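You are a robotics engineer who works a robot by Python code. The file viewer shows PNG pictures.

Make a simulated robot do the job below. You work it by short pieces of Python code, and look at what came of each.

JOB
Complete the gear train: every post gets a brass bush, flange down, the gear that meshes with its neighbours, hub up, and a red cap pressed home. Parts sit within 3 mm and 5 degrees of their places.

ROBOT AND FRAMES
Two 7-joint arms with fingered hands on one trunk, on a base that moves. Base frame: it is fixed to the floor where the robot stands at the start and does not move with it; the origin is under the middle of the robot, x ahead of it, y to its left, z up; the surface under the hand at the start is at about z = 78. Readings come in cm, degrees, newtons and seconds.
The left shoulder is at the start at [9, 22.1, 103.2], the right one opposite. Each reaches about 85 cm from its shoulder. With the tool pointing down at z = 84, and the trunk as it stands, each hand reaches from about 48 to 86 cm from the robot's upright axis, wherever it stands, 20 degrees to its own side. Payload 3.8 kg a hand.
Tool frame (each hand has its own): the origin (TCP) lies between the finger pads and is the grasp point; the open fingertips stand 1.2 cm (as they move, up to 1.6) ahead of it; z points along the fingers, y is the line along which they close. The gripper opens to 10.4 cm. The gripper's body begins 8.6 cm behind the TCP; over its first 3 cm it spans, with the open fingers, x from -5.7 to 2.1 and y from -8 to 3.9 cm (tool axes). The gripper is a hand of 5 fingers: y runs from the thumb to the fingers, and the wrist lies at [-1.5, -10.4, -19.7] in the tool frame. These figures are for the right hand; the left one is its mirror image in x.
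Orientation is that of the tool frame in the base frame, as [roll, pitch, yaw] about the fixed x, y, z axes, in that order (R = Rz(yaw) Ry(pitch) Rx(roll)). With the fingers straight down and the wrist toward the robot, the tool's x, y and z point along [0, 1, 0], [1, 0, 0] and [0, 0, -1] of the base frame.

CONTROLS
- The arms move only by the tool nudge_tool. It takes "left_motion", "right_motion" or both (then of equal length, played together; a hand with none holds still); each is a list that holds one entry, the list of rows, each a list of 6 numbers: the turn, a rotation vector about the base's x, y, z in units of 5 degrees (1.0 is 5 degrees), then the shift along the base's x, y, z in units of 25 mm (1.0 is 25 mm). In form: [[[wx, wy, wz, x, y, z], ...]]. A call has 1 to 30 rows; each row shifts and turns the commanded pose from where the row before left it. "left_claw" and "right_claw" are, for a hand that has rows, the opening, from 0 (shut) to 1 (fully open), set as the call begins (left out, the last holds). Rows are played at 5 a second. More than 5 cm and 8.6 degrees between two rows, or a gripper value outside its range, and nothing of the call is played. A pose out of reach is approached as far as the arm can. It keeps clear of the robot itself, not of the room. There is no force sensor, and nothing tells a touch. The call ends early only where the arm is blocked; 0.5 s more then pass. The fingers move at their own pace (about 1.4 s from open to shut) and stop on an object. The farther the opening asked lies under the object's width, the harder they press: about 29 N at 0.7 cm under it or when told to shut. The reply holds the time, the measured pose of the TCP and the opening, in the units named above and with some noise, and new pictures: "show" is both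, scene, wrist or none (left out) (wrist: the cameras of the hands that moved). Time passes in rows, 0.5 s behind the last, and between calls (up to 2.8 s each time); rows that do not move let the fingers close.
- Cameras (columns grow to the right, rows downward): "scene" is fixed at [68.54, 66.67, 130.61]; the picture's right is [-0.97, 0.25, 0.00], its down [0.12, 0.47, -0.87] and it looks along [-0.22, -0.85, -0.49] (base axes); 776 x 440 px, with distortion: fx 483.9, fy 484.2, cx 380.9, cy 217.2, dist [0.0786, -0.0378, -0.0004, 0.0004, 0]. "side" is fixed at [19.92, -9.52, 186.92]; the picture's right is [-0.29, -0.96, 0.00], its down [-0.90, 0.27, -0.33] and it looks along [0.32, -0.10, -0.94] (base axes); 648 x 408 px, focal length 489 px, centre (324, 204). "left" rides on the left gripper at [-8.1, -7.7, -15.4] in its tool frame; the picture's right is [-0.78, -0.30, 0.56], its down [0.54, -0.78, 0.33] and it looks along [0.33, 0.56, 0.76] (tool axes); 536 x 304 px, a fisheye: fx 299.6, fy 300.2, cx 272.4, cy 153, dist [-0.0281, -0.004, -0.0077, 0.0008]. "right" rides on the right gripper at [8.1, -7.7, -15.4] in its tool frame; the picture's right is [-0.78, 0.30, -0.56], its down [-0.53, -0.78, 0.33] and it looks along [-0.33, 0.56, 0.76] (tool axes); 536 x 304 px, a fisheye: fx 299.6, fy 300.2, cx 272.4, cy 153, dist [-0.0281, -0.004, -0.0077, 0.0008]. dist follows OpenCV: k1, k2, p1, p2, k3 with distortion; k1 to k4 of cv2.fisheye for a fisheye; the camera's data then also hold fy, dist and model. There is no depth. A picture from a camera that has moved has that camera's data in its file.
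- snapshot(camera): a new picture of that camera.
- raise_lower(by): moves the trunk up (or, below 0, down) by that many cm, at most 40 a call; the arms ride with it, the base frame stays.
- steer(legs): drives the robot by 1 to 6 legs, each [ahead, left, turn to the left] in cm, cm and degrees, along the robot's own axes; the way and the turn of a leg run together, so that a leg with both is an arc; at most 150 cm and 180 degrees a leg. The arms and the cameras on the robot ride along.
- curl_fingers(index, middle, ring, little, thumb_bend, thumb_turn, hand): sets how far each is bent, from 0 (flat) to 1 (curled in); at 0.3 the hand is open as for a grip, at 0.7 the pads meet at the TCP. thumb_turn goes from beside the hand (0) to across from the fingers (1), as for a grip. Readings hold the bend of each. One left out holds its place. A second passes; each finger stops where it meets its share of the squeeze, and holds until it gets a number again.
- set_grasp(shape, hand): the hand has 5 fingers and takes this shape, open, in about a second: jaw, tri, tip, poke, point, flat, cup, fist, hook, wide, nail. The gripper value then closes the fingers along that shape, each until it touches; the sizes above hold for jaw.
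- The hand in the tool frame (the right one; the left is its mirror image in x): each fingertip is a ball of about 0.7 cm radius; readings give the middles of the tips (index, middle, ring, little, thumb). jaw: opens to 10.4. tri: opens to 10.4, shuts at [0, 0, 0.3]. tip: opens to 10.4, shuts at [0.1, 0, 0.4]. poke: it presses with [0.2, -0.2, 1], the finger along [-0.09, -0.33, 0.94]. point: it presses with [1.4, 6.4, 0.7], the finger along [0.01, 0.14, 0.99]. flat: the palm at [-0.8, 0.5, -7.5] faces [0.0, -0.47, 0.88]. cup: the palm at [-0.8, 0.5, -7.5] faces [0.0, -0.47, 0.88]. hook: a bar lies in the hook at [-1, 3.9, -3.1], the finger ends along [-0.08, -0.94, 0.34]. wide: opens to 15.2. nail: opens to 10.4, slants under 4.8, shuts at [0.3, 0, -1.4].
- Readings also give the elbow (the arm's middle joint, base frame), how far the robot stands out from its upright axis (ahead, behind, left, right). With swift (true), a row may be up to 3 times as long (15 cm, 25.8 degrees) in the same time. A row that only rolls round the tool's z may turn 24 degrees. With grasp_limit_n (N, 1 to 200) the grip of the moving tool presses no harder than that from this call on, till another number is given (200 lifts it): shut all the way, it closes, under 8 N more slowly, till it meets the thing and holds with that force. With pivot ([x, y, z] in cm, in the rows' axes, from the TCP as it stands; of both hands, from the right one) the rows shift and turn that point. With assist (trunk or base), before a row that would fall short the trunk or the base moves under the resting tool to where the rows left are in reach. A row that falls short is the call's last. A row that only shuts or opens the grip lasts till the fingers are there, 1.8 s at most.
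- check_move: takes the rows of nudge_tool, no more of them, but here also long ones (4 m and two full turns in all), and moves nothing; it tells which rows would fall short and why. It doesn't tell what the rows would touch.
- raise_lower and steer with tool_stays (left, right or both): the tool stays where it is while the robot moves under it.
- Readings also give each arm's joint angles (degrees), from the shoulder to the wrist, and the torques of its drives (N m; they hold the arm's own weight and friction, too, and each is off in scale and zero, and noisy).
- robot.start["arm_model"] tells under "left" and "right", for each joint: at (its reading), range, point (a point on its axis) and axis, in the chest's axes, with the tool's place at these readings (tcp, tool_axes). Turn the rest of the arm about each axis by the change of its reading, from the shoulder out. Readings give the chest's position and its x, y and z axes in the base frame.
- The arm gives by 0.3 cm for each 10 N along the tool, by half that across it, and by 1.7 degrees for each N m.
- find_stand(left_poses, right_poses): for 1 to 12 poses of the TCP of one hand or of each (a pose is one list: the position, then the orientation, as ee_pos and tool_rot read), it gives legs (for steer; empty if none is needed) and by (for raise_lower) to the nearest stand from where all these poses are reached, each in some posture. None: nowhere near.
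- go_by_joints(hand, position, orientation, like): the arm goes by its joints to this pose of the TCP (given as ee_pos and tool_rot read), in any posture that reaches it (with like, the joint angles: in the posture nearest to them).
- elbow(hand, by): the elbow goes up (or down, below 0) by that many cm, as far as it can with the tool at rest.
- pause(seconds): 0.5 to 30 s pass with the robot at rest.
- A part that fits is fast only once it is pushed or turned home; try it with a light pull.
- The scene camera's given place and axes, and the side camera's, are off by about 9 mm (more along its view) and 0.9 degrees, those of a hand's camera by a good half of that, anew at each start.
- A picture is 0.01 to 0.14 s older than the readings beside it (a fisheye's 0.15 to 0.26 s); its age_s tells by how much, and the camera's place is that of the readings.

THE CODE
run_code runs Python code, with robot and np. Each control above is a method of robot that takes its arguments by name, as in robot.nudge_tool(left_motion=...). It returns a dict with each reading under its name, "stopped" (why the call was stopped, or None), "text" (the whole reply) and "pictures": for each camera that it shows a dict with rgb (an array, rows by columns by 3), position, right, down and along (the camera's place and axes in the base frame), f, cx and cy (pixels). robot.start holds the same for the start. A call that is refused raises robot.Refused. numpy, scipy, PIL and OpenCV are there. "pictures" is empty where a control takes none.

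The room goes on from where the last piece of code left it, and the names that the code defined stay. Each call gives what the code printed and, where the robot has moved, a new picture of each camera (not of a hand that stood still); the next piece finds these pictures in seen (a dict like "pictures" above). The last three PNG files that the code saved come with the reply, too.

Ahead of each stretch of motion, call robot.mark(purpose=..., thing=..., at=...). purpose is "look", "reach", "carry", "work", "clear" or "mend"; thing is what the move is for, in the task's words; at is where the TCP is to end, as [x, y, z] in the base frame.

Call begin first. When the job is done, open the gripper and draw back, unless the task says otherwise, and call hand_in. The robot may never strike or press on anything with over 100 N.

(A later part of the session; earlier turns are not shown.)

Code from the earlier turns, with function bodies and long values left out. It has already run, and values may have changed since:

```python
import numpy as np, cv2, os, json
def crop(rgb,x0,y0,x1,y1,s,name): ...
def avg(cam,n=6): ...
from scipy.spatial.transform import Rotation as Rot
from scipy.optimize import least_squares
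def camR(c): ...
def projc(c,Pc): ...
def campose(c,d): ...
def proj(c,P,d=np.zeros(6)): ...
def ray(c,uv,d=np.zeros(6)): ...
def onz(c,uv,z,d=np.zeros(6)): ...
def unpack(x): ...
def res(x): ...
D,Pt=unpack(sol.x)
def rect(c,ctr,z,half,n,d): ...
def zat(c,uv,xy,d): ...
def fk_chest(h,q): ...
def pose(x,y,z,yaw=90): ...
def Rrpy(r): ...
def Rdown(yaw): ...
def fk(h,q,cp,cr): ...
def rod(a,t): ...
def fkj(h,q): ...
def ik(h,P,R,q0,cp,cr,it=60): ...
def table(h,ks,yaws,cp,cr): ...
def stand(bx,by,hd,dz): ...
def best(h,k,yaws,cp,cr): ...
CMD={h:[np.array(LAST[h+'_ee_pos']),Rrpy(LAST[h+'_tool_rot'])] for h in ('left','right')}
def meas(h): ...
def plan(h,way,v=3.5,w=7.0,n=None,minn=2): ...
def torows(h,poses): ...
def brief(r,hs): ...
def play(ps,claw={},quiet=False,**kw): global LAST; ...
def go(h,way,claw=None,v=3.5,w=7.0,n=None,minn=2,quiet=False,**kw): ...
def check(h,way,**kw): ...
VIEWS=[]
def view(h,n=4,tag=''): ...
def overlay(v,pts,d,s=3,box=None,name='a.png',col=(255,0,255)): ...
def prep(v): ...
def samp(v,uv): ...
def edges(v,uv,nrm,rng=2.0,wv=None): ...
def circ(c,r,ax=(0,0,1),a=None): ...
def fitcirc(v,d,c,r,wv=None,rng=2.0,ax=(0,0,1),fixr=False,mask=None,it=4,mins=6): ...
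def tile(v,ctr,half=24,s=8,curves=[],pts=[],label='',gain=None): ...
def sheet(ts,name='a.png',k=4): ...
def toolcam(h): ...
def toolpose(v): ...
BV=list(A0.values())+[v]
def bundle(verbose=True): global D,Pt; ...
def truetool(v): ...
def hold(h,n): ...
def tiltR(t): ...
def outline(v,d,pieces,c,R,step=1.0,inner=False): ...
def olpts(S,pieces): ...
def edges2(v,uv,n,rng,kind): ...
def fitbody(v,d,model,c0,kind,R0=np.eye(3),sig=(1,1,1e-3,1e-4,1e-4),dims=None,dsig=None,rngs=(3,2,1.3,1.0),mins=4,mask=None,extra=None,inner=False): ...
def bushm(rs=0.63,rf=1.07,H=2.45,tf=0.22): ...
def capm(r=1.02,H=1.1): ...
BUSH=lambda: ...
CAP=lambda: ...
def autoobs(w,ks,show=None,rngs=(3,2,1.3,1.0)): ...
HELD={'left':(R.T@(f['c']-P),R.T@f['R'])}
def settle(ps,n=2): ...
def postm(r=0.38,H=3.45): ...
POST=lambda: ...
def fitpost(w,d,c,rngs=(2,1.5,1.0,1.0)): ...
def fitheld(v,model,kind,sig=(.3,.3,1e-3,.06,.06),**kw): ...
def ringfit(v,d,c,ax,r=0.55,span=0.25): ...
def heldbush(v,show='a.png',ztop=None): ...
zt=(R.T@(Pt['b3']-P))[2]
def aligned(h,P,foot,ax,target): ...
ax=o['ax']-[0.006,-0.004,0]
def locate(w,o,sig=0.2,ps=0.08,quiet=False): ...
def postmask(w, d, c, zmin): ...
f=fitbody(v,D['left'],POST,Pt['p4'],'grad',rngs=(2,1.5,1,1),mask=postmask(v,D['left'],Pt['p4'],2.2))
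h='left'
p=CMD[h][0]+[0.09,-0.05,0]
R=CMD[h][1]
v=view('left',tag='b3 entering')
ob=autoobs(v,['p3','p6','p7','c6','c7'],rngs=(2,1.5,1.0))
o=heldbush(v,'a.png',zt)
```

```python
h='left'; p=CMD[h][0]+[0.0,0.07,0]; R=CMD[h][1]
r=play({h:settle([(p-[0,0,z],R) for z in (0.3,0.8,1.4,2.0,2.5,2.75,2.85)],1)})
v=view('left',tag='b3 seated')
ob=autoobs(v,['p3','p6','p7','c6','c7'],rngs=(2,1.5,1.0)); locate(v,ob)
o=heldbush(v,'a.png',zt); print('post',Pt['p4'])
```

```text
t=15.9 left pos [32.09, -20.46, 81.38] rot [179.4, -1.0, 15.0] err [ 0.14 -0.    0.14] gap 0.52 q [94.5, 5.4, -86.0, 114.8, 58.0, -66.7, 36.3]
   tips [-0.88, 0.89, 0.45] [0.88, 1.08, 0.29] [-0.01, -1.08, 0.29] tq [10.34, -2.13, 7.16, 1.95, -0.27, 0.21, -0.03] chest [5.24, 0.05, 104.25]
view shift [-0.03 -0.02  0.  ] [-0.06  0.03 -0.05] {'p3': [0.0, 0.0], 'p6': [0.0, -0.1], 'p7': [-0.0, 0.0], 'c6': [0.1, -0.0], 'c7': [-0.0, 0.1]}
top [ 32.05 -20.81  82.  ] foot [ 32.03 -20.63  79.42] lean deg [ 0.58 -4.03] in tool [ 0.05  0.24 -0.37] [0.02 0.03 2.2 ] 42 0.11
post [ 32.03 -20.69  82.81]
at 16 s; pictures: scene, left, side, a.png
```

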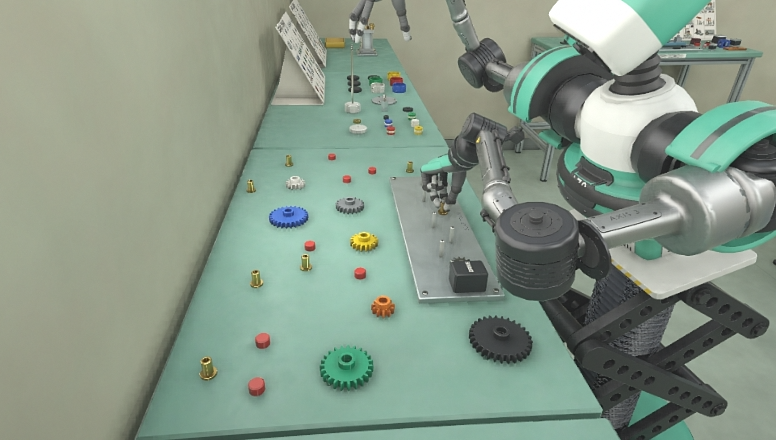

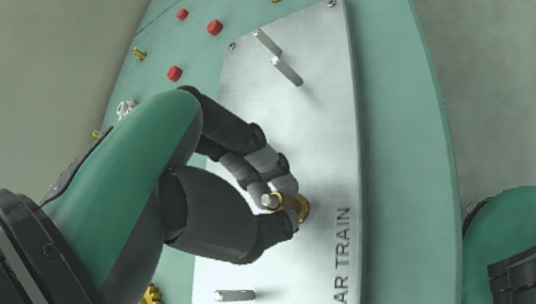

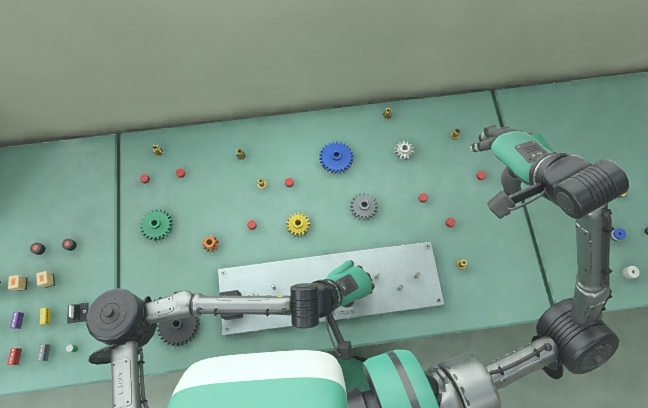

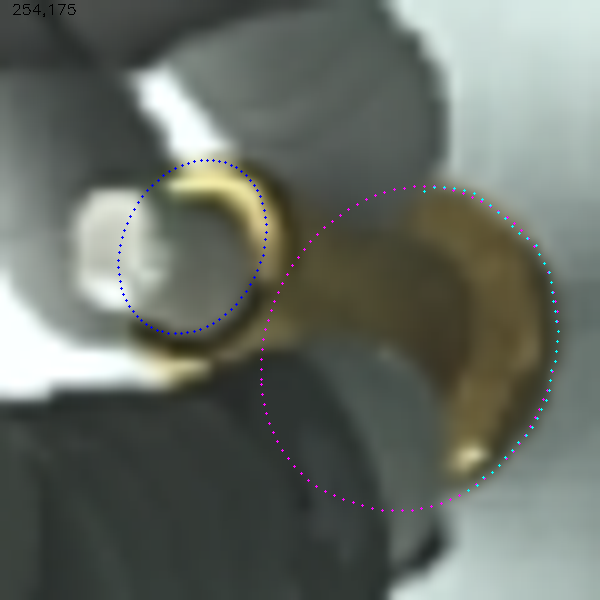

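```python
def arc(h,tg,yaw,up=3.5,top=None,down=0.0,y0=None):
    p0=CMD[h][0]; tg=np.array(tg,float); y0=Rot.from_matrix(CMD[h][1]).as_euler('xyz',degrees=True)[2]
    y0=y0+360*np.round((yaw-y0)/360); top=max(p0[2]+up+2,tg[2]+1.5) if top is None else top
    mix=lambda a,z:(np.r_[p0[:2]*(1-a)+tg[:2]*a,z],y0*(1-a)+yaw*a)
    way=[(p0+[0,0,up],None),mix(0.3,top),mix(0.8,max(top-0.5,tg[2]+down+0.8))]
    if down: way.append((tg+[0,0,down],yaw))
    return way+[(tg,yaw)]
h='left'
robot.mark(purpose='clear',thing='brass bush',at=(CMD[h][0]+[0,0,4]).tolist())
r=play({h:hold(h,1)},{h:0.3},quiet=True)
robot.mark(purpose='reach',thing='brass bush',at=[*Pt['b4'][:2],80.5])
r=play({h:settle(plan(h,arc(h,[*Pt['b4'][:2],84.0],50,up=4.5,top=89)))})
v=view('left',tag='over b4')
overlay(v,Pt,D['left'])
s=avg('scene',3); crop(s['rgb'],385,160,515,310,7,'b.png')
```

```text
t=20.9 left pos [63.3, -8.47, 83.98] rot [-180.0, -0.3, 49.8] err [-0.02 -0.24 -0.02] gap 3.01 q [97.6, 13.8, -77.0, 76.1, 65.4, -64.0, 22.4]
   tips [-0.9, 2.19, 0.42] [0.92, 2.36, 0.28] [0.1, -2.49, 0.31] tq [16.47, -2.11, 8.46, 2.93, -0.29, 0.63, -0.01] chest [5.06, 0.08, 104.53]
at 21 s; pictures: scene, left, side, a.png, b.png
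```

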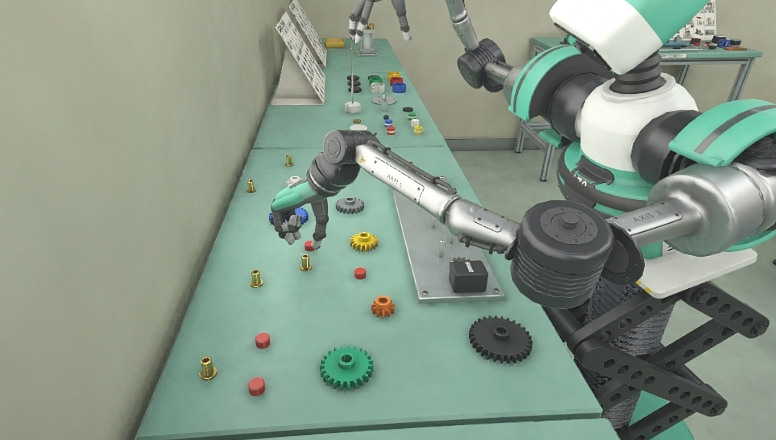

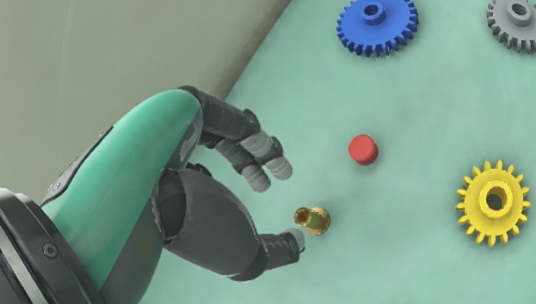

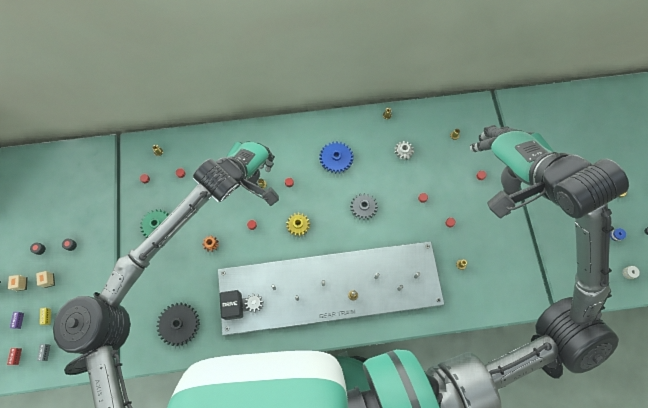

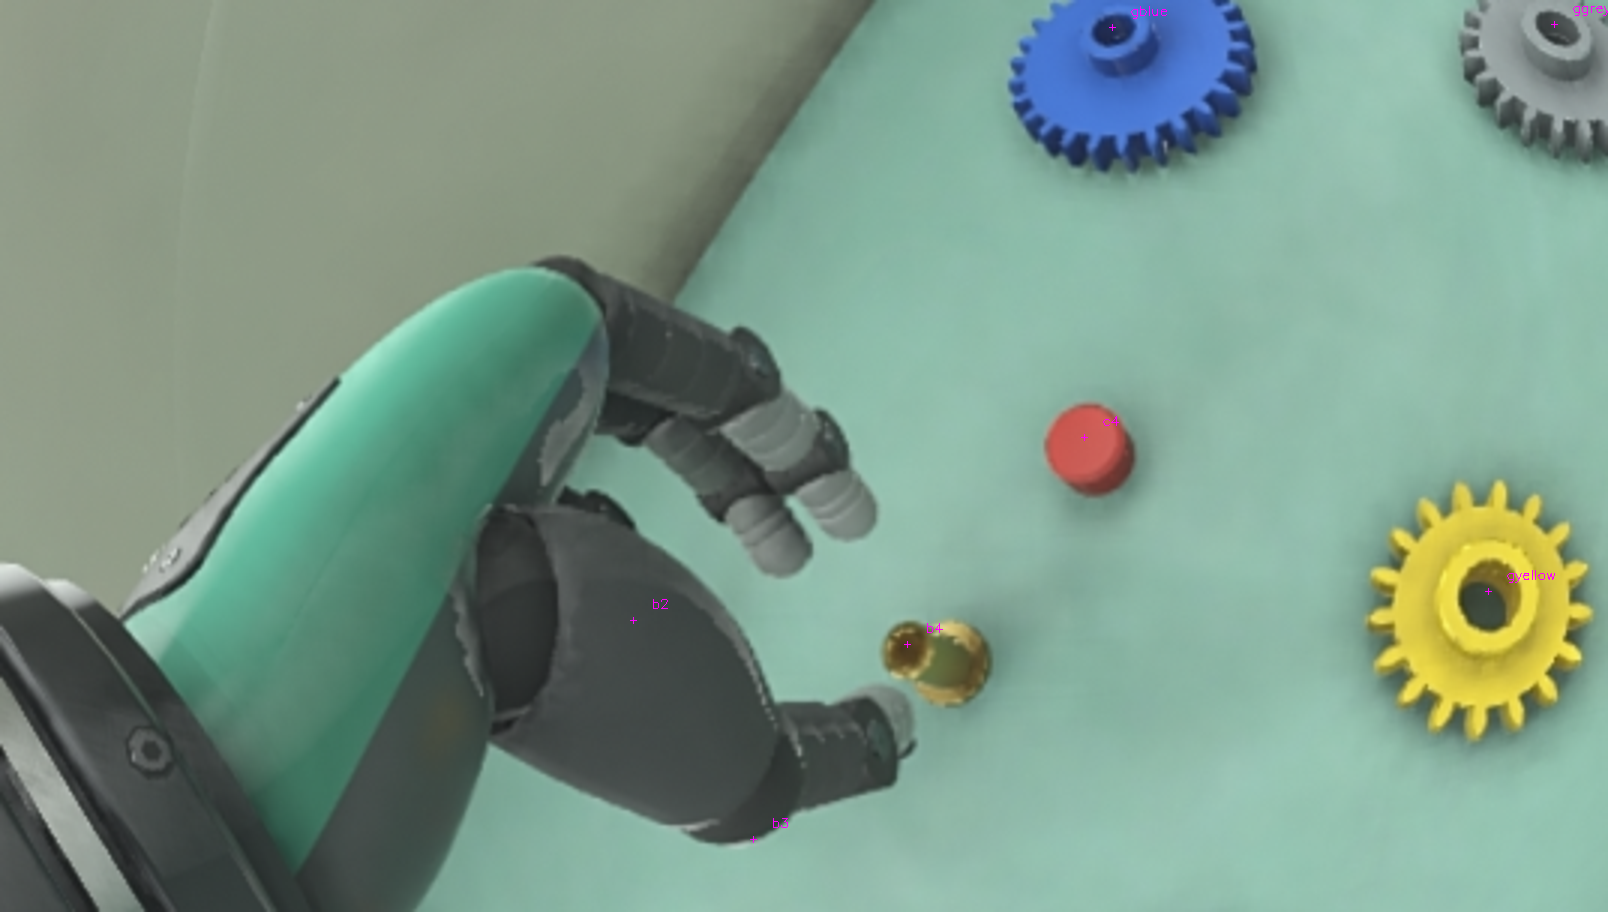

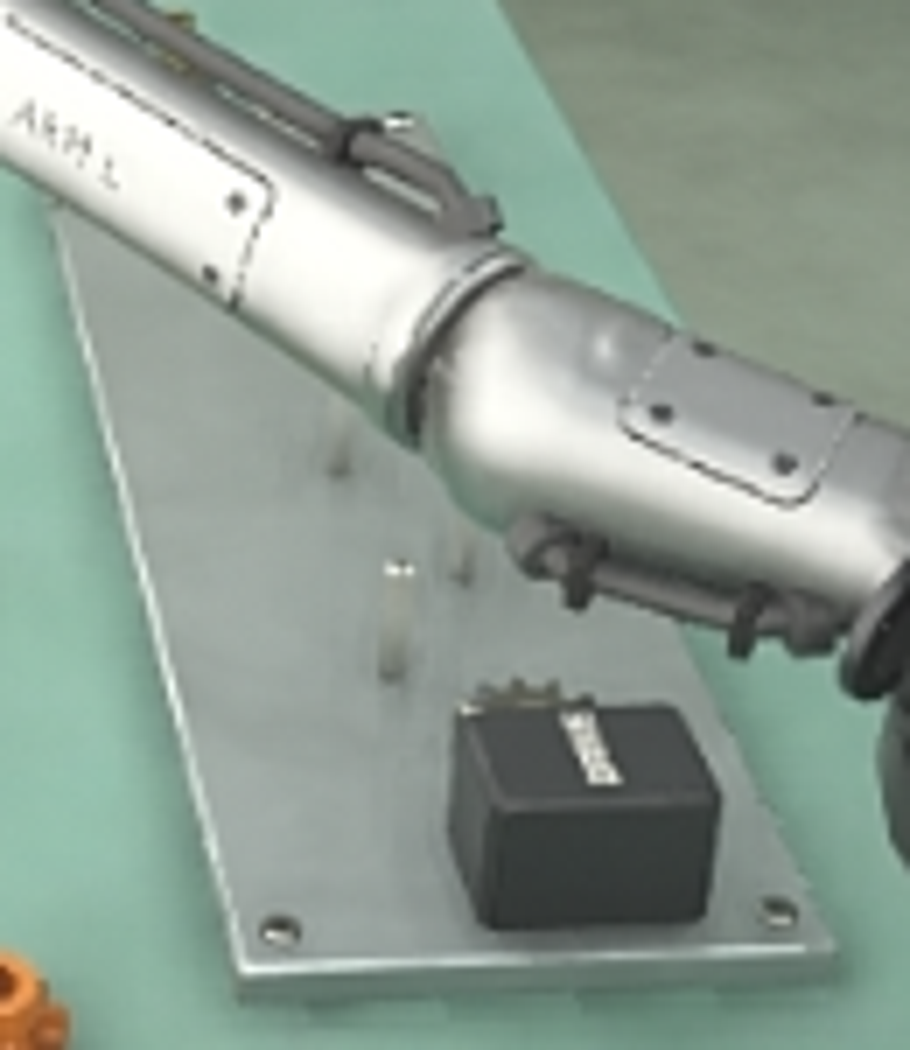

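```python
def hubfit(w,d,c,rng=2):
    return fitcirc(w,d,c,1.25,rng=rng)
ts=[]
for k in ('gyellow','gblue','ggrey'):
    f=fitcirc(v,D['left'],Pt[k],0.8,rng=2.5); f2=fitcirc(v,D['left'],f['c'],1.22,rng=2); print(k,f['c'],f['r'],f2['c'],f2['r']); ts.append(tile(v,f['uv'],half=45,s=6,curves=[f['curve'],f2['curve']]))
sheet(ts,'b.png')
ob=autoobs(v,['b4','c4']); locate(v,ob)
def pick(h,k,v,yaw,seat,others,limit=8,kind='brass',model=None):
    """from the hover view v: go down, check once, close"""
    P,R=truetool(v); c=onz(v,v['obs'][k],Pt[k][2],v['d'])
    Rt=Rdown(yaw) if np.isscalar(yaw) else yaw
    p=CMD[h][0]+(c-Rt@seat-P)
    r=play({h:settle(plan(h,[(p,Rt)],v=1.8),1)},quiet=True)
    w=view(h,tag='at '+k); ob=autoobs(w,[k]+others); locate(w,ob)
    P,R=truetool(w); c=onz(w,ob[k],Pt[k][2],w['d']); e=R.T@(c-P)-seat; print('seat error',e)
    if np.abs(e).max()>0.6: raise Exception('too far off')
    p=CMD[h][0]+R@e
    r=play({h:[(p,CMD[h][1])]*5},{h:0.0},grasp_limit_n=limit)
    w=view(h,tag=k+' held'); locate(w,autoobs(w,others),quiet=True)
    P,R=truetool(w); HELD[h]=(R.T@(Pt[k]-P),R.T); print('held',HELD[h][0])
    return w
SEATB=np.array([0.0,0.07,-0.38])
v=pick('left','b4',v,50,SEATB,['c4']); o=heldbush(v)
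```

```text
gyellow [ 51.14 -13.63  80.48] 0.7317282864015916 [ 51.18 -13.59  80.48] 1.157377433668321
gblue [ 64.71 -27.04  80.48] 0.7123107452263563 [ 64.53 -26.77  80.48] 0.9887142770283698
ggrey [ 50.9  -29.43  80.48] 0.7132466485145992 [ 50.91 -29.35  80.48] 1.16115148389524
view shift [ 0.01 -0.09 -0.  ] [0.06 0.04 0.06] {'b4': [-0.1, -0.1], 'c4': [0.1, 0.1]}
view shift [-0.12 -0.04  0.12] [0.04 0.05 0.03] {'b4': [-0.1, 0.0], 'c4': [0.1, -0.0]}
seat error [-0.1   0.07  0.02]
t=23.8 left pos [63.36, -8.18, 80.25] rot [-180.0, -0.3, 49.7] err [ 0.03 -0.15  0.05] gap 0.5 q [93.9, 14.4, -78.3, 76.3, 62.6, -60.8, 22.6]
   tips [-0.9, 0.9, 0.44] [0.94, 1.0, 0.4] [0.07, -1.12, 0.33] tq [16.69, -1.51, 8.66, 2.97, -0.18, 0.59, -0.06] chest [5.06, 0.08, 104.52]
held [-0.01  0.11 -0.41]
top [63.37 -8.09 80.83] foot [63.32 -8.1  78.25] lean deg [1.11 0.21] in tool [ 0.13  0.06 -0.41] [0.08 0.03 2.17] 40 0.08
at 24 s; pictures: scene, left, side, b.png, a.png
```

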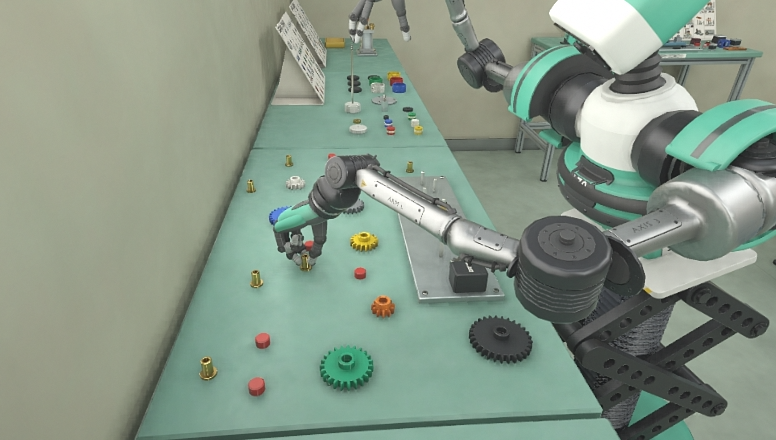

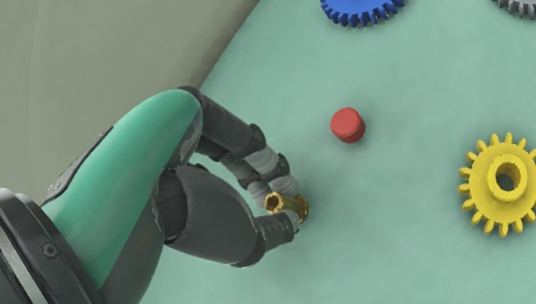

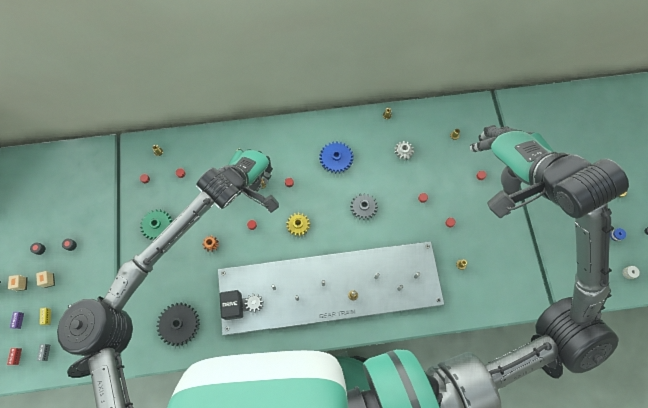

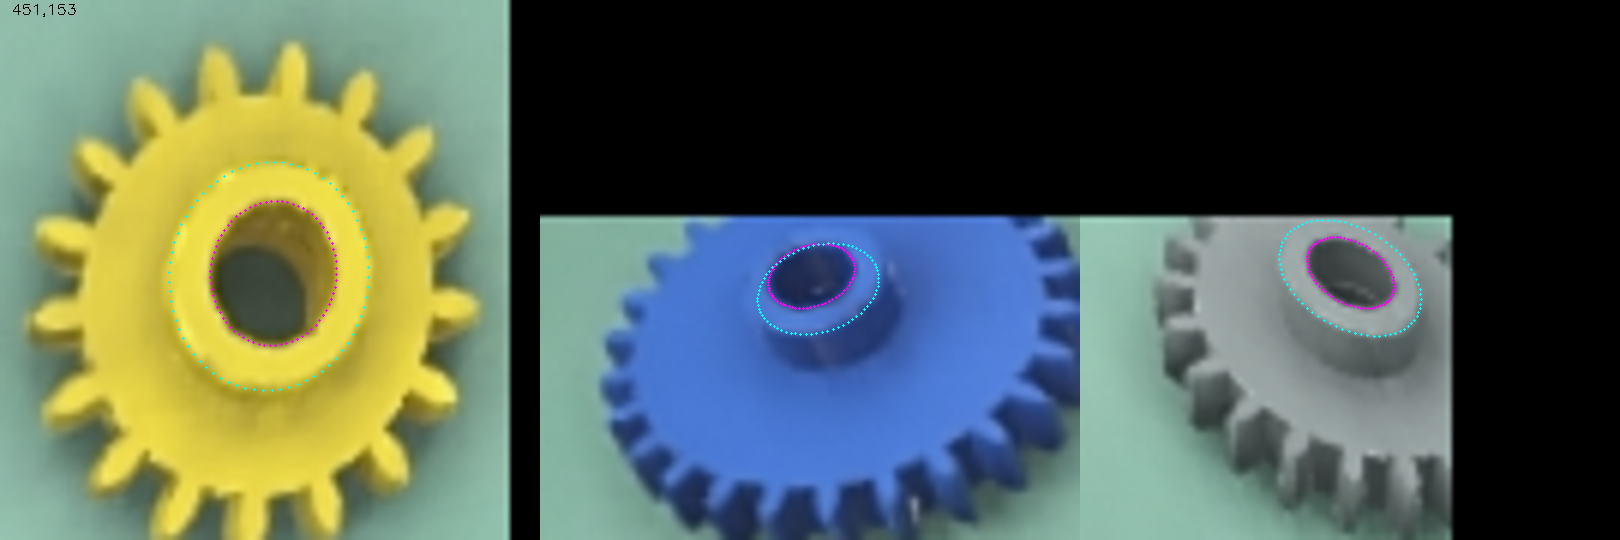

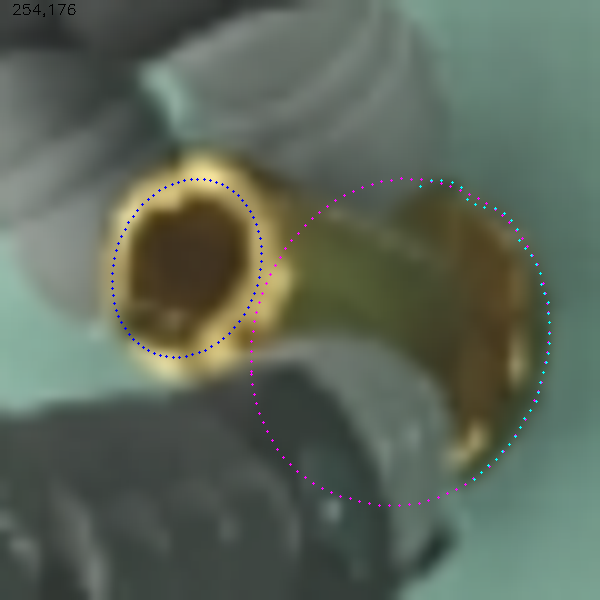

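```python
h='left'
robot.mark(purpose='carry',thing='brass bush',at=[*Pt['p3'][:2],81.5])
def carry(h,k,yaw,tfoot,clear=0.7,top=89,ztip=None):
    tg=Pt[k]+[0,0,clear]-Rdown(yaw)@tfoot
    if ztip is not None: tg[2]+=ztip-Pt[k][2]
    return play({h:settle(plan(h,arc(h,tg,yaw,up=3.0,top=top,down=1.0)))})
r=carry(h,'p3',15,o['tfoot'])
v=view('left',tag='b4 over p3')
overlay(v,Pt,D['left'],name='c.png')
def atpost(v,k,others,zmin=1.6,show='a.png'):
    h=v['hand']; ob=autoobs(v,others,rngs=(3,2,1.5,1.0)); 
    if others: locate(v,ob,quiet=True)
    d=v.get('d',D[h])
    f=fitbody(v,d,POST,Pt[k],'grad',rngs=(2,1.5,1,1),mask=postmask(v,d,Pt[k],zmin)); ob[k]=f['uv']; locate(v,ob)
    o=heldbush(v,None); o['post']=onz(v,ob[k],Pt[k][2],v['d']); print('post',Pt[k],'seen',o['post'],'offset',o['post']-o['foot'])
    sheet([o['tile'],tile(v,f['curve'].mean(0),half=30,s=10,curves=[f['curve'],f['e']])],show)
    return o
o=atpost(v,'p3',['p6','p7','p2'],2.0)
```

```text
t=27.0 left pos [36.14, -15.34, 85.84] rot [-179.8, 0.3, 15.0] err [-0.07 -0.2   0.16] gap 0.43 q [96.1, 15.9, -78.4, 117.1, 69.7, -68.6, 26.2]
   tips [-0.85, 0.8, 0.42] [1.0, 1.0, 0.44] [0.07, -1.12, 0.33] tq [11.86, -1.65, 9.1, 1.66, -0.2, 0.63, -0.05] chest [5.06, 0.07, 104.5]
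view shift [ 0.   -0.01 -0.08] [-0.01  0.   -0.03] {'p6': [0.0, -0.1], 'p7': [0.1, 0.0], 'p2': [0.2, -0.3], 'p3': [-0.5, 1.1]}
top [ 36.36 -15.52  86.16] foot [ 36.35 -15.4   83.59] lean deg [ 0.12 -2.59] in tool [ 0.14  0.15 -0.41] [0.17 0.03 2.17] 36 0.11
post [ 36.29 -15.15  82.81] seen [ 36.24 -15.22  82.81] offset [-0.11  0.18 -0.78]
at 27 s; pictures: scene, left, side, c.png, a.png
```

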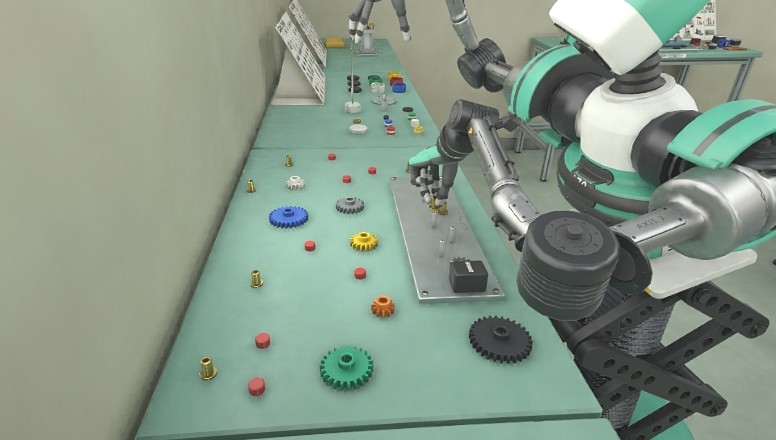

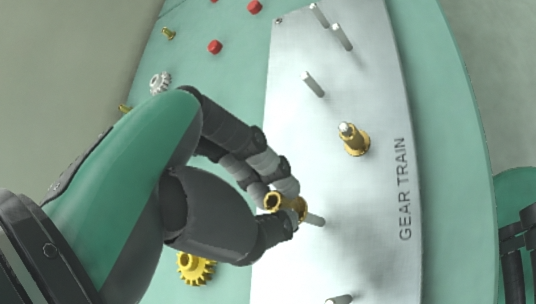

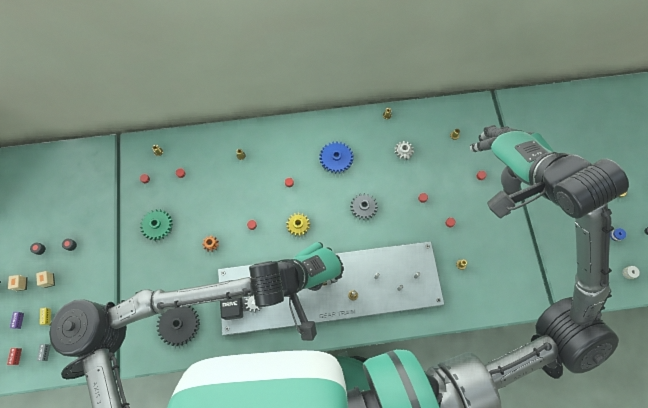

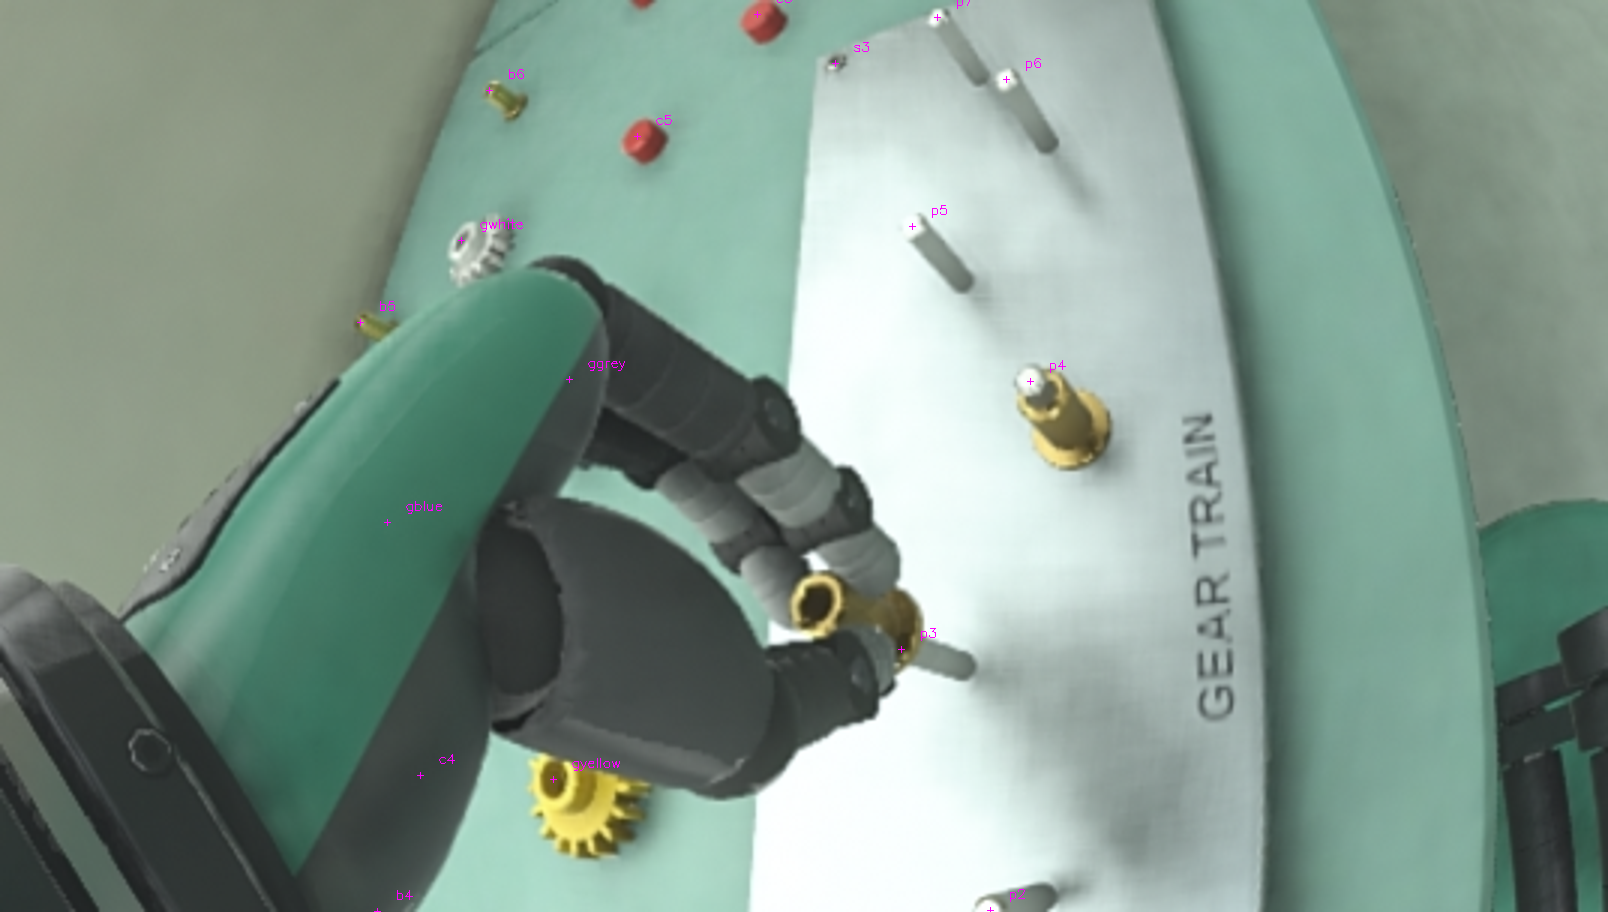

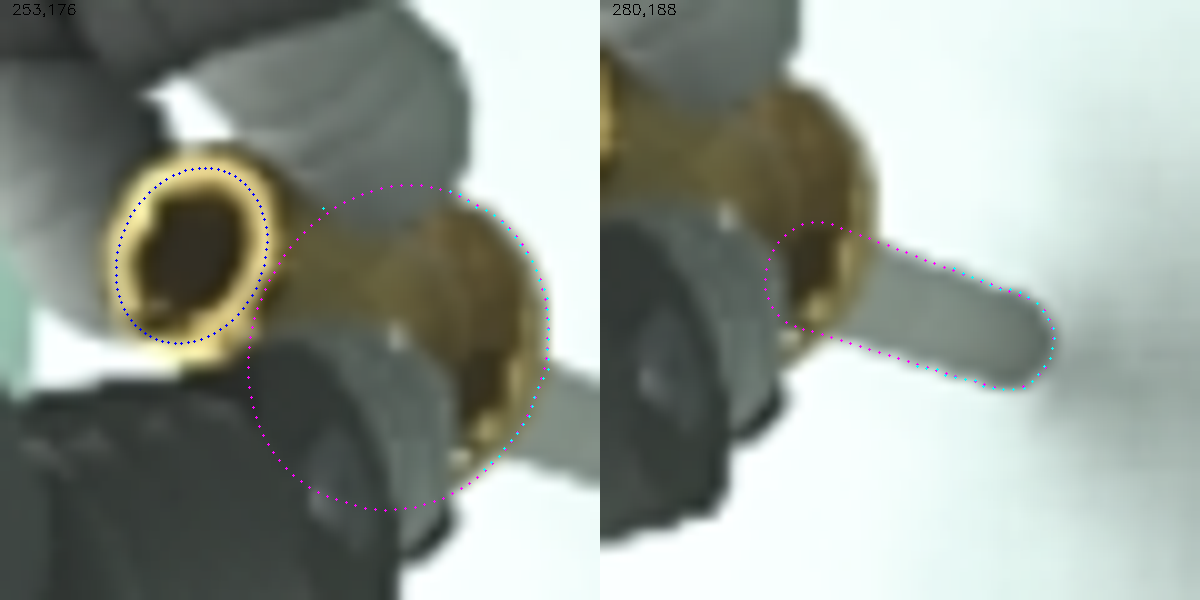

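```python
v['obs'].update(autoobs(v,['p5','c5','c6','b6'],rngs=(2,1.5,1))); v['obs'].pop('p2'); BV.append(v)
for w in VIEWS:
    if w['tag'] in ('b3 at p4','b3 seated'): BV.append(w)
bundle(False)
o=atpost(v,'p3',['p5','p6','p7'],2.0)
def start(h,o,gain=0.7,depth=0.75,bias=(0,0)):
    ax=np.array([o['ax'][0]*gain,o['ax'][1]*gain,1.0]); tip=o['post']+[*bias,0]
    p,R=aligned(h,o['P'],o['foot'],ax,tip); dz=o['foot'][2]-tip[2]
    zs=[max(dz-0.2,0.3),0.25,0.1,-0.1,-0.3,-0.5,-depth]
    return play({h:settle([(p+[0,0,z],R) for z in zs],1)})
r=start('left',o)
v=view('left',tag='b4 entering'); locate(v,autoobs(v,['p5','p6','p7'],rngs=(2,1.5,1))); o2=heldbush(v); print(Pt['p3'])
```

```text
view shift [0.01 0.07 0.01] [-0.03  0.01  0.02] {'p5': [-0.0, 0.0], 'p6': [-0.0, -0.1], 'p7': [0.1, 0.0], 'p3': [-0.0, 0.0]}
top [ 36.36 -15.43  86.25] foot [ 36.35 -15.31  83.67] lean deg [ 0.16 -2.65] in tool [ 0.14  0.15 -0.41] [0.17 0.03 2.17] 36 0.1
post [ 36.27 -15.14  82.83] seen [ 36.27 -15.14  82.83] offset [-0.08  0.17 -0.84]
t=28.8 left pos [36.14, -14.98, 84.03] rot [178.3, 0.2, 15.0] err [ 0.02 -0.08 -0.06] gap 0.42 q [93.6, 18.0, -79.8, 119.2, 66.1, -65.9, 26.4]
   tips [-0.85, 0.8, 0.42] [1.0, 1.0, 0.44] [0.07, -1.12, 0.33] tq [12.11, -1.5, 8.7, 2.46, -0.23, 0.43, -0.04] chest [5.07, 0.07, 104.5]
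view shift [-0.   -0.01  0.05] [ 0.05 -0.02 -0.  ] {'p5': [-0.1, 0.0], 'p6': [0.1, -0.1], 'p7': [-0.0, 0.0]}
top [ 36.33 -15.07  84.7 ] foot [ 36.31 -15.13  82.12] lean deg [0.56 1.29] in tool [ 0.18  0.11 -0.41] [0.15 0.08 2.17] 36 0.09
[ 36.27 -15.14  82.83]
at 29 s; pictures: scene, left, side, a.png
```

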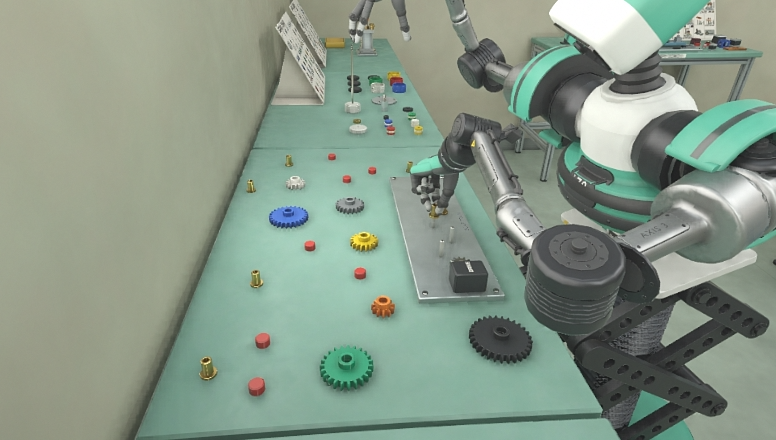

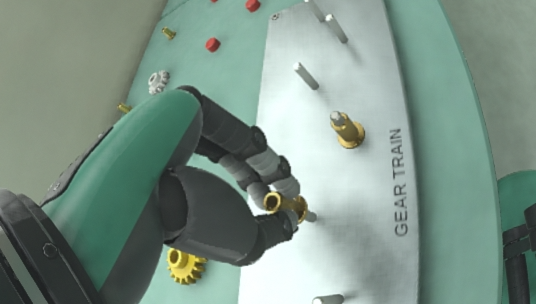

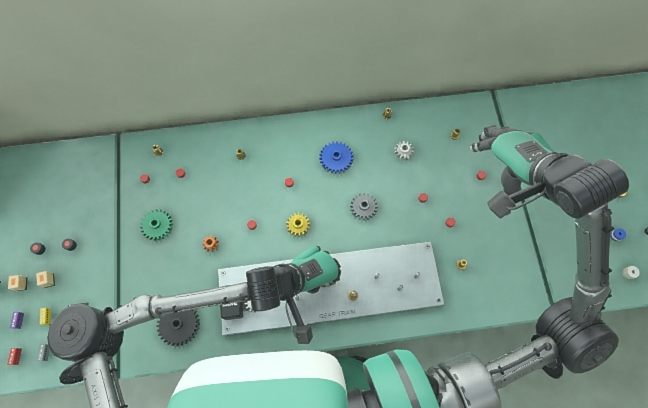

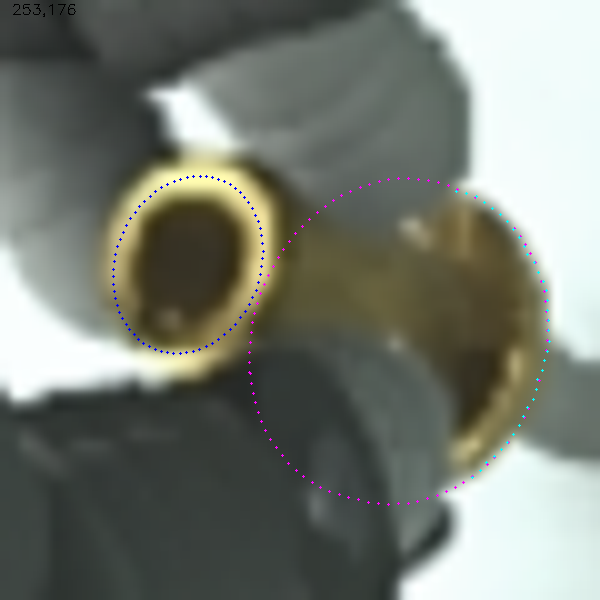

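```python
def slide(h,o2,k,zend):
    dz=o2['foot'][2]-zend; p,R=CMD[h]; p=p.copy()
    return play({h:[(p-[0,0,dz*a],R) for a in (0.1,0.3,0.52,0.74,0.9,0.98,1.0)]})
def release(h,thing,claw=0.3):
    robot.mark(purpose='clear',thing=thing,at=(CMD[h][0]+[0,0,4]).round(1).tolist())
    return play({h:hold(h,1)},{h:claw},quiet=True)
def reach(h,k,thing,yaw,z=84.0,top=89,claw=None,up=4.5):
    robot.mark(purpose='reach',thing=thing,at=[*Pt[k][:2].round(1),80.4])
    play({h:settle(plan(h,arc(h,[*Pt[k][:2],z],yaw,up=up,top=top)))},{h:claw})
    return view(h,tag='over '+k)
h='left'; ZPL=Pt['p3'][2]-3.45
r=slide(h,o2,'p3',ZPL)
w=view(h,2,'b4 seated'); crop(w['rgb'],230,150,370,270,6,'b.png')
release(h,'brass bush')
v=reach(h,'b2','brass bush',65)
overlay(v,Pt,D['left'])
```

```text
t=30.9 left pos [36.2, -15.02, 81.39] rot [178.3, 0.2, 15.0] err [ 0.08 -0.12  0.04] gap 0.51 q [90.9, 18.4, -82.4, 118.9, 62.3, -63.8, 26.3]
   tips [-0.87, 0.7, 0.33] [1.0, 1.0, 0.44] [0.07, -1.12, 0.33] tq [11.24, -2.59, 7.6, 1.94, -0.31, 0.41, -0.09] chest [5.05, 0.08, 104.51]
t=36.4 left pos [72.2, -5.35, 83.88] rot [-180.0, 0.1, 65.2] err [ 0.04 -0.1  -0.12] gap 3.09 q [100.4, 4.7, -77.3, 51.3, 64.0, -61.2, 23.4]
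   tips [-0.89, 2.18, 0.36] [0.92, 2.3, 0.43] [-0.07, -2.26, 0.26] tq [17.92, -2.21, 6.65, 2.65, -0.2, 0.69, -0.06] chest [5.06, 0.07, 104.53]
at 36 s; pictures: scene, left, side, b.png, a.png
```

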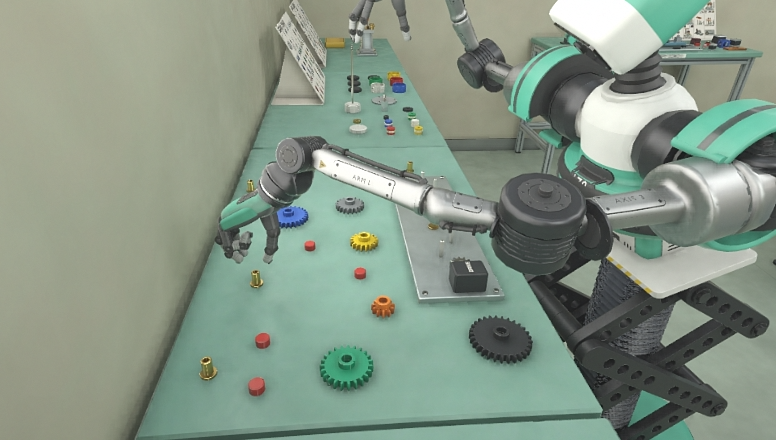

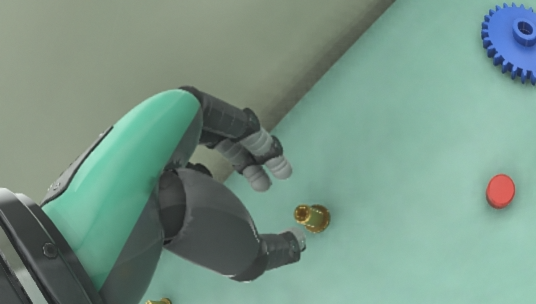

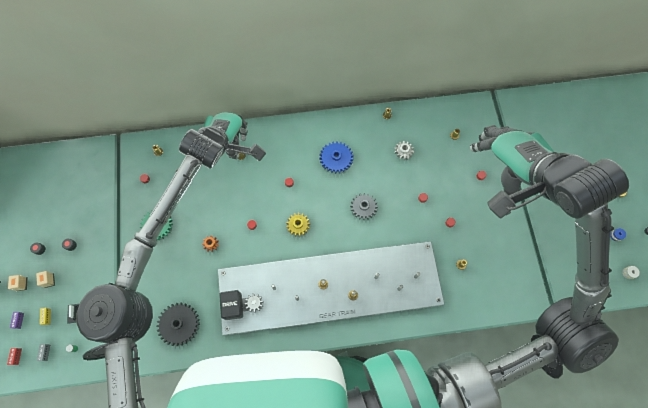

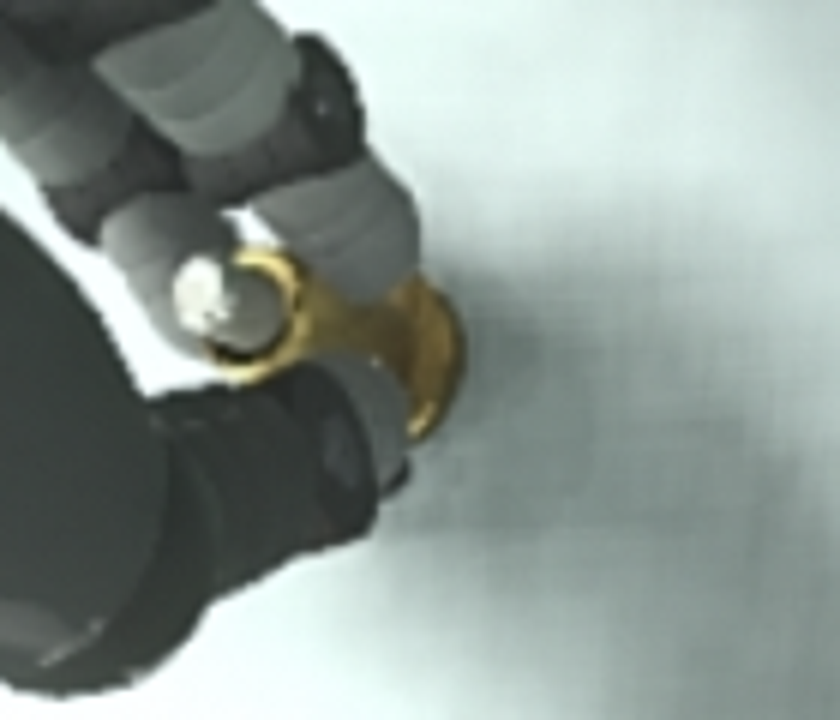

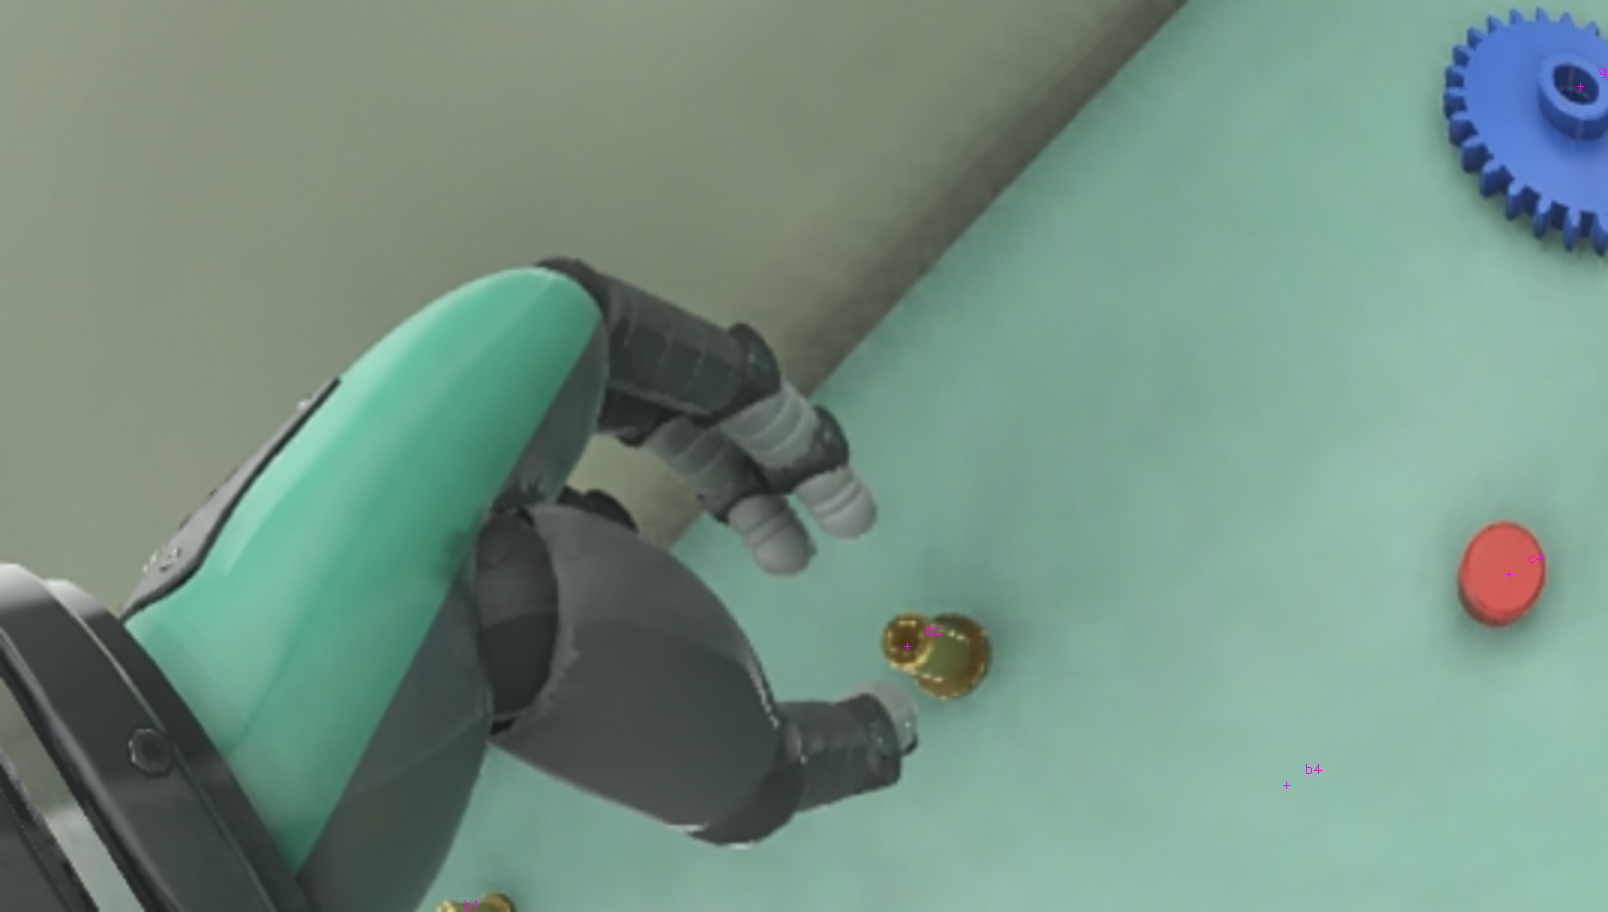

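```python
v['obs']=autoobs(v,['b2','c4'],show='b.png'); v['obs']['gblue']=fitcirc(v,D['left'],Pt['gblue'],0.72,rng=2.5)['uv']; v['sig']=0.2; BV.append(v)
w=[x for x in VIEWS if x['tag']=='over b4'][0]
for k in ('gyellow','gblue','ggrey'): w['obs'][k]=fitcirc(w,w['d'],Pt[k],0.72,rng=2)['uv']
BV.append(w); bundle()
v=pick('left','b2',v,65,SEATB,['c4'],limit=6); o=heldbush(v,'b.png')
robot.mark(purpose='carry',thing='brass bush',at=[*Pt['p2'][:2],81.5])
r=carry('left','p2',0,o['tfoot'])
v=view('left',tag='b2 over p2')
overlay(v,Pt,D['left'],name='c.png')
o=atpost(v,'p2',['p5','p6','p7'],2.0)
```

```text
b2 [301.42 212.98] 99 0.2
c4 [501.25 188.97] 99 0.19
side [ 0.46  0.5  -0.55] [-0.51  0.29  0.08] +- [0.3  0.39 0.21]
scene [-0.77  0.29  0.85] [-0.02  0.55 -0.98] +- [0.22 0.18 0.2 ]
left [-0.4   0.31  0.61] [-0.18  0.09 -0.57] +- [0.05 0.05 0.17]
right [ 0.43 -0.02 -0.77] [-0.42 -0.2   0.3 ] +- [0.21 0.18 0.22]
{'b': (np.float64(80.83), np.float64(0.17)), 'c': (np.float64(79.41), np.float64(0.18)), 'g': (np.float64(80.47), np.float64(0.18)), 'p': (np.float64(82.8), np.float64(0.17)), 's': (np.float64(79.57), np.float64(0.18))}
scene None rms 0.28  {}
side None rms 0.28  {}
left None rms 0.32 (array([-0.01, -0.02,  0.01]), array([-0.02, -0.11,  0.1 ])) {}
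right None rms 0.34 (array([-0.  , -0.01,  0.02]), array([-0.04, -0.02,  0.03])) {}
left over b3 rms 0.09 (array([ 0.06,  0.03, -0.07]), array([ 0.01,  0.04, -0.05])) {}
left at b3 later rms 0.07 (array([-0.03,  0.04,  0.1 ]), array([-0.02, -0.01, -0.02])) {}
left b3 held rms 0.04 (array([-0.04, -0.03, -0.04]), array([-0.02,  0.02,  0.02])) {}
left b3 over p4 rms 0.2 (array([0.11, 0.05, 0.07]), array([ 0.  , -0.08, -0.11])) {}
left b4 over p3 rms 0.05 (array([ 0.01,  0.08, -0.  ]), array([-0.04,  0.02,  0.03])) {}
left b3 at p4 rms 0.1 (array([ 0.01, -0.09, -0.03]), array([-0.  ,  0.04,  0.04])) {}
left b3 seated rms 0.02 (array([-0.03,  0.  , -0.  ]), array([-0.03,  0.01, -0.05])) {}
left over b2 rms 0.07 (array([-0.1 ,  0.07,  0.04]), array([0.  , 0.05, 0.05])) {}
left over b4 rms 0.17 (array([ 0.06, -0.08, -0.03]), array([ 0.05, -0.01, -0.07])) {}
tips [array([-0.24, -0.01]), array([ 0.64, -0.17]), array([-0.92, -0.29])]
view shift [-0.21  0.12 -0.06] [-0.05  0.06  0.01] {'b2': [0.0, 0.0], 'c4': [0.0, 0.0]}
seat error [-0.06 -0.05 -0.03]
t=39.9 left pos [72.18, -5.25, 80.13] rot [-180.0, 0.1, 65.1] err [ 0.05 -0.09 -0.2 ] gap 0.66 q [97.0, 4.7, -78.1, 50.9, 61.8, -58.0, 23.8]
   tips [-0.85, 0.95, 0.39] [0.89, 1.05, 0.47] [-0.11, -1.05, 0.38] tq [18.17, -2.09, 6.72, 2.87, -0.16, 0.56, -0.03] chest [5.06, 0.07, 104.53]
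held [ 0.05  0.03 -0.42]
top [72.17 -5.29 80.83] foot [72.25 -5.31 78.25] lean deg [-1.75  0.48] in tool [ 0.01  0.01 -0.42] [0.03 0.09 2.16] 45 0.1
t=43.6 left pos [34.66, -8.99, 85.74] rot [179.9, 0.1, 0.2] err [-0.13 -0.17  0.08] gap 0.55 q [91.7, 28.3, -73.6, 124.7, 81.9, -67.8, 4.3]
   tips [-0.76, 1.01, 0.35] [0.87, 0.99, 0.39] [-0.11, -1.05, 0.38] tq [12.1, -1.37, 8.35, 1.59, 0.03, 0.62, -0.02] chest [5.05, 0.08, 104.54]
view shift [ 0.08 -0.14 -0.08] [-0.01 -0.08 -0.07] {'p5': [0.0, 0.4], 'p6': [0.1, -0.0], 'p7': [-0.2, -0.1], 'p2': [-0.0, -0.1]}
top [34.69 -9.21 86.21] foot [34.7  -9.19 83.63] lean deg [-0.1  -0.47] in tool [ 0.02  0.09 -0.42] [0.03 0.06 2.16] 34 0.09
post [34.82 -8.9  82.8 ] seen [34.82 -8.9  82.8 ] offset [ 0.13  0.29 -0.83]
at 44 s; pictures: scene, left, side, b.png, c.png, a.png
```

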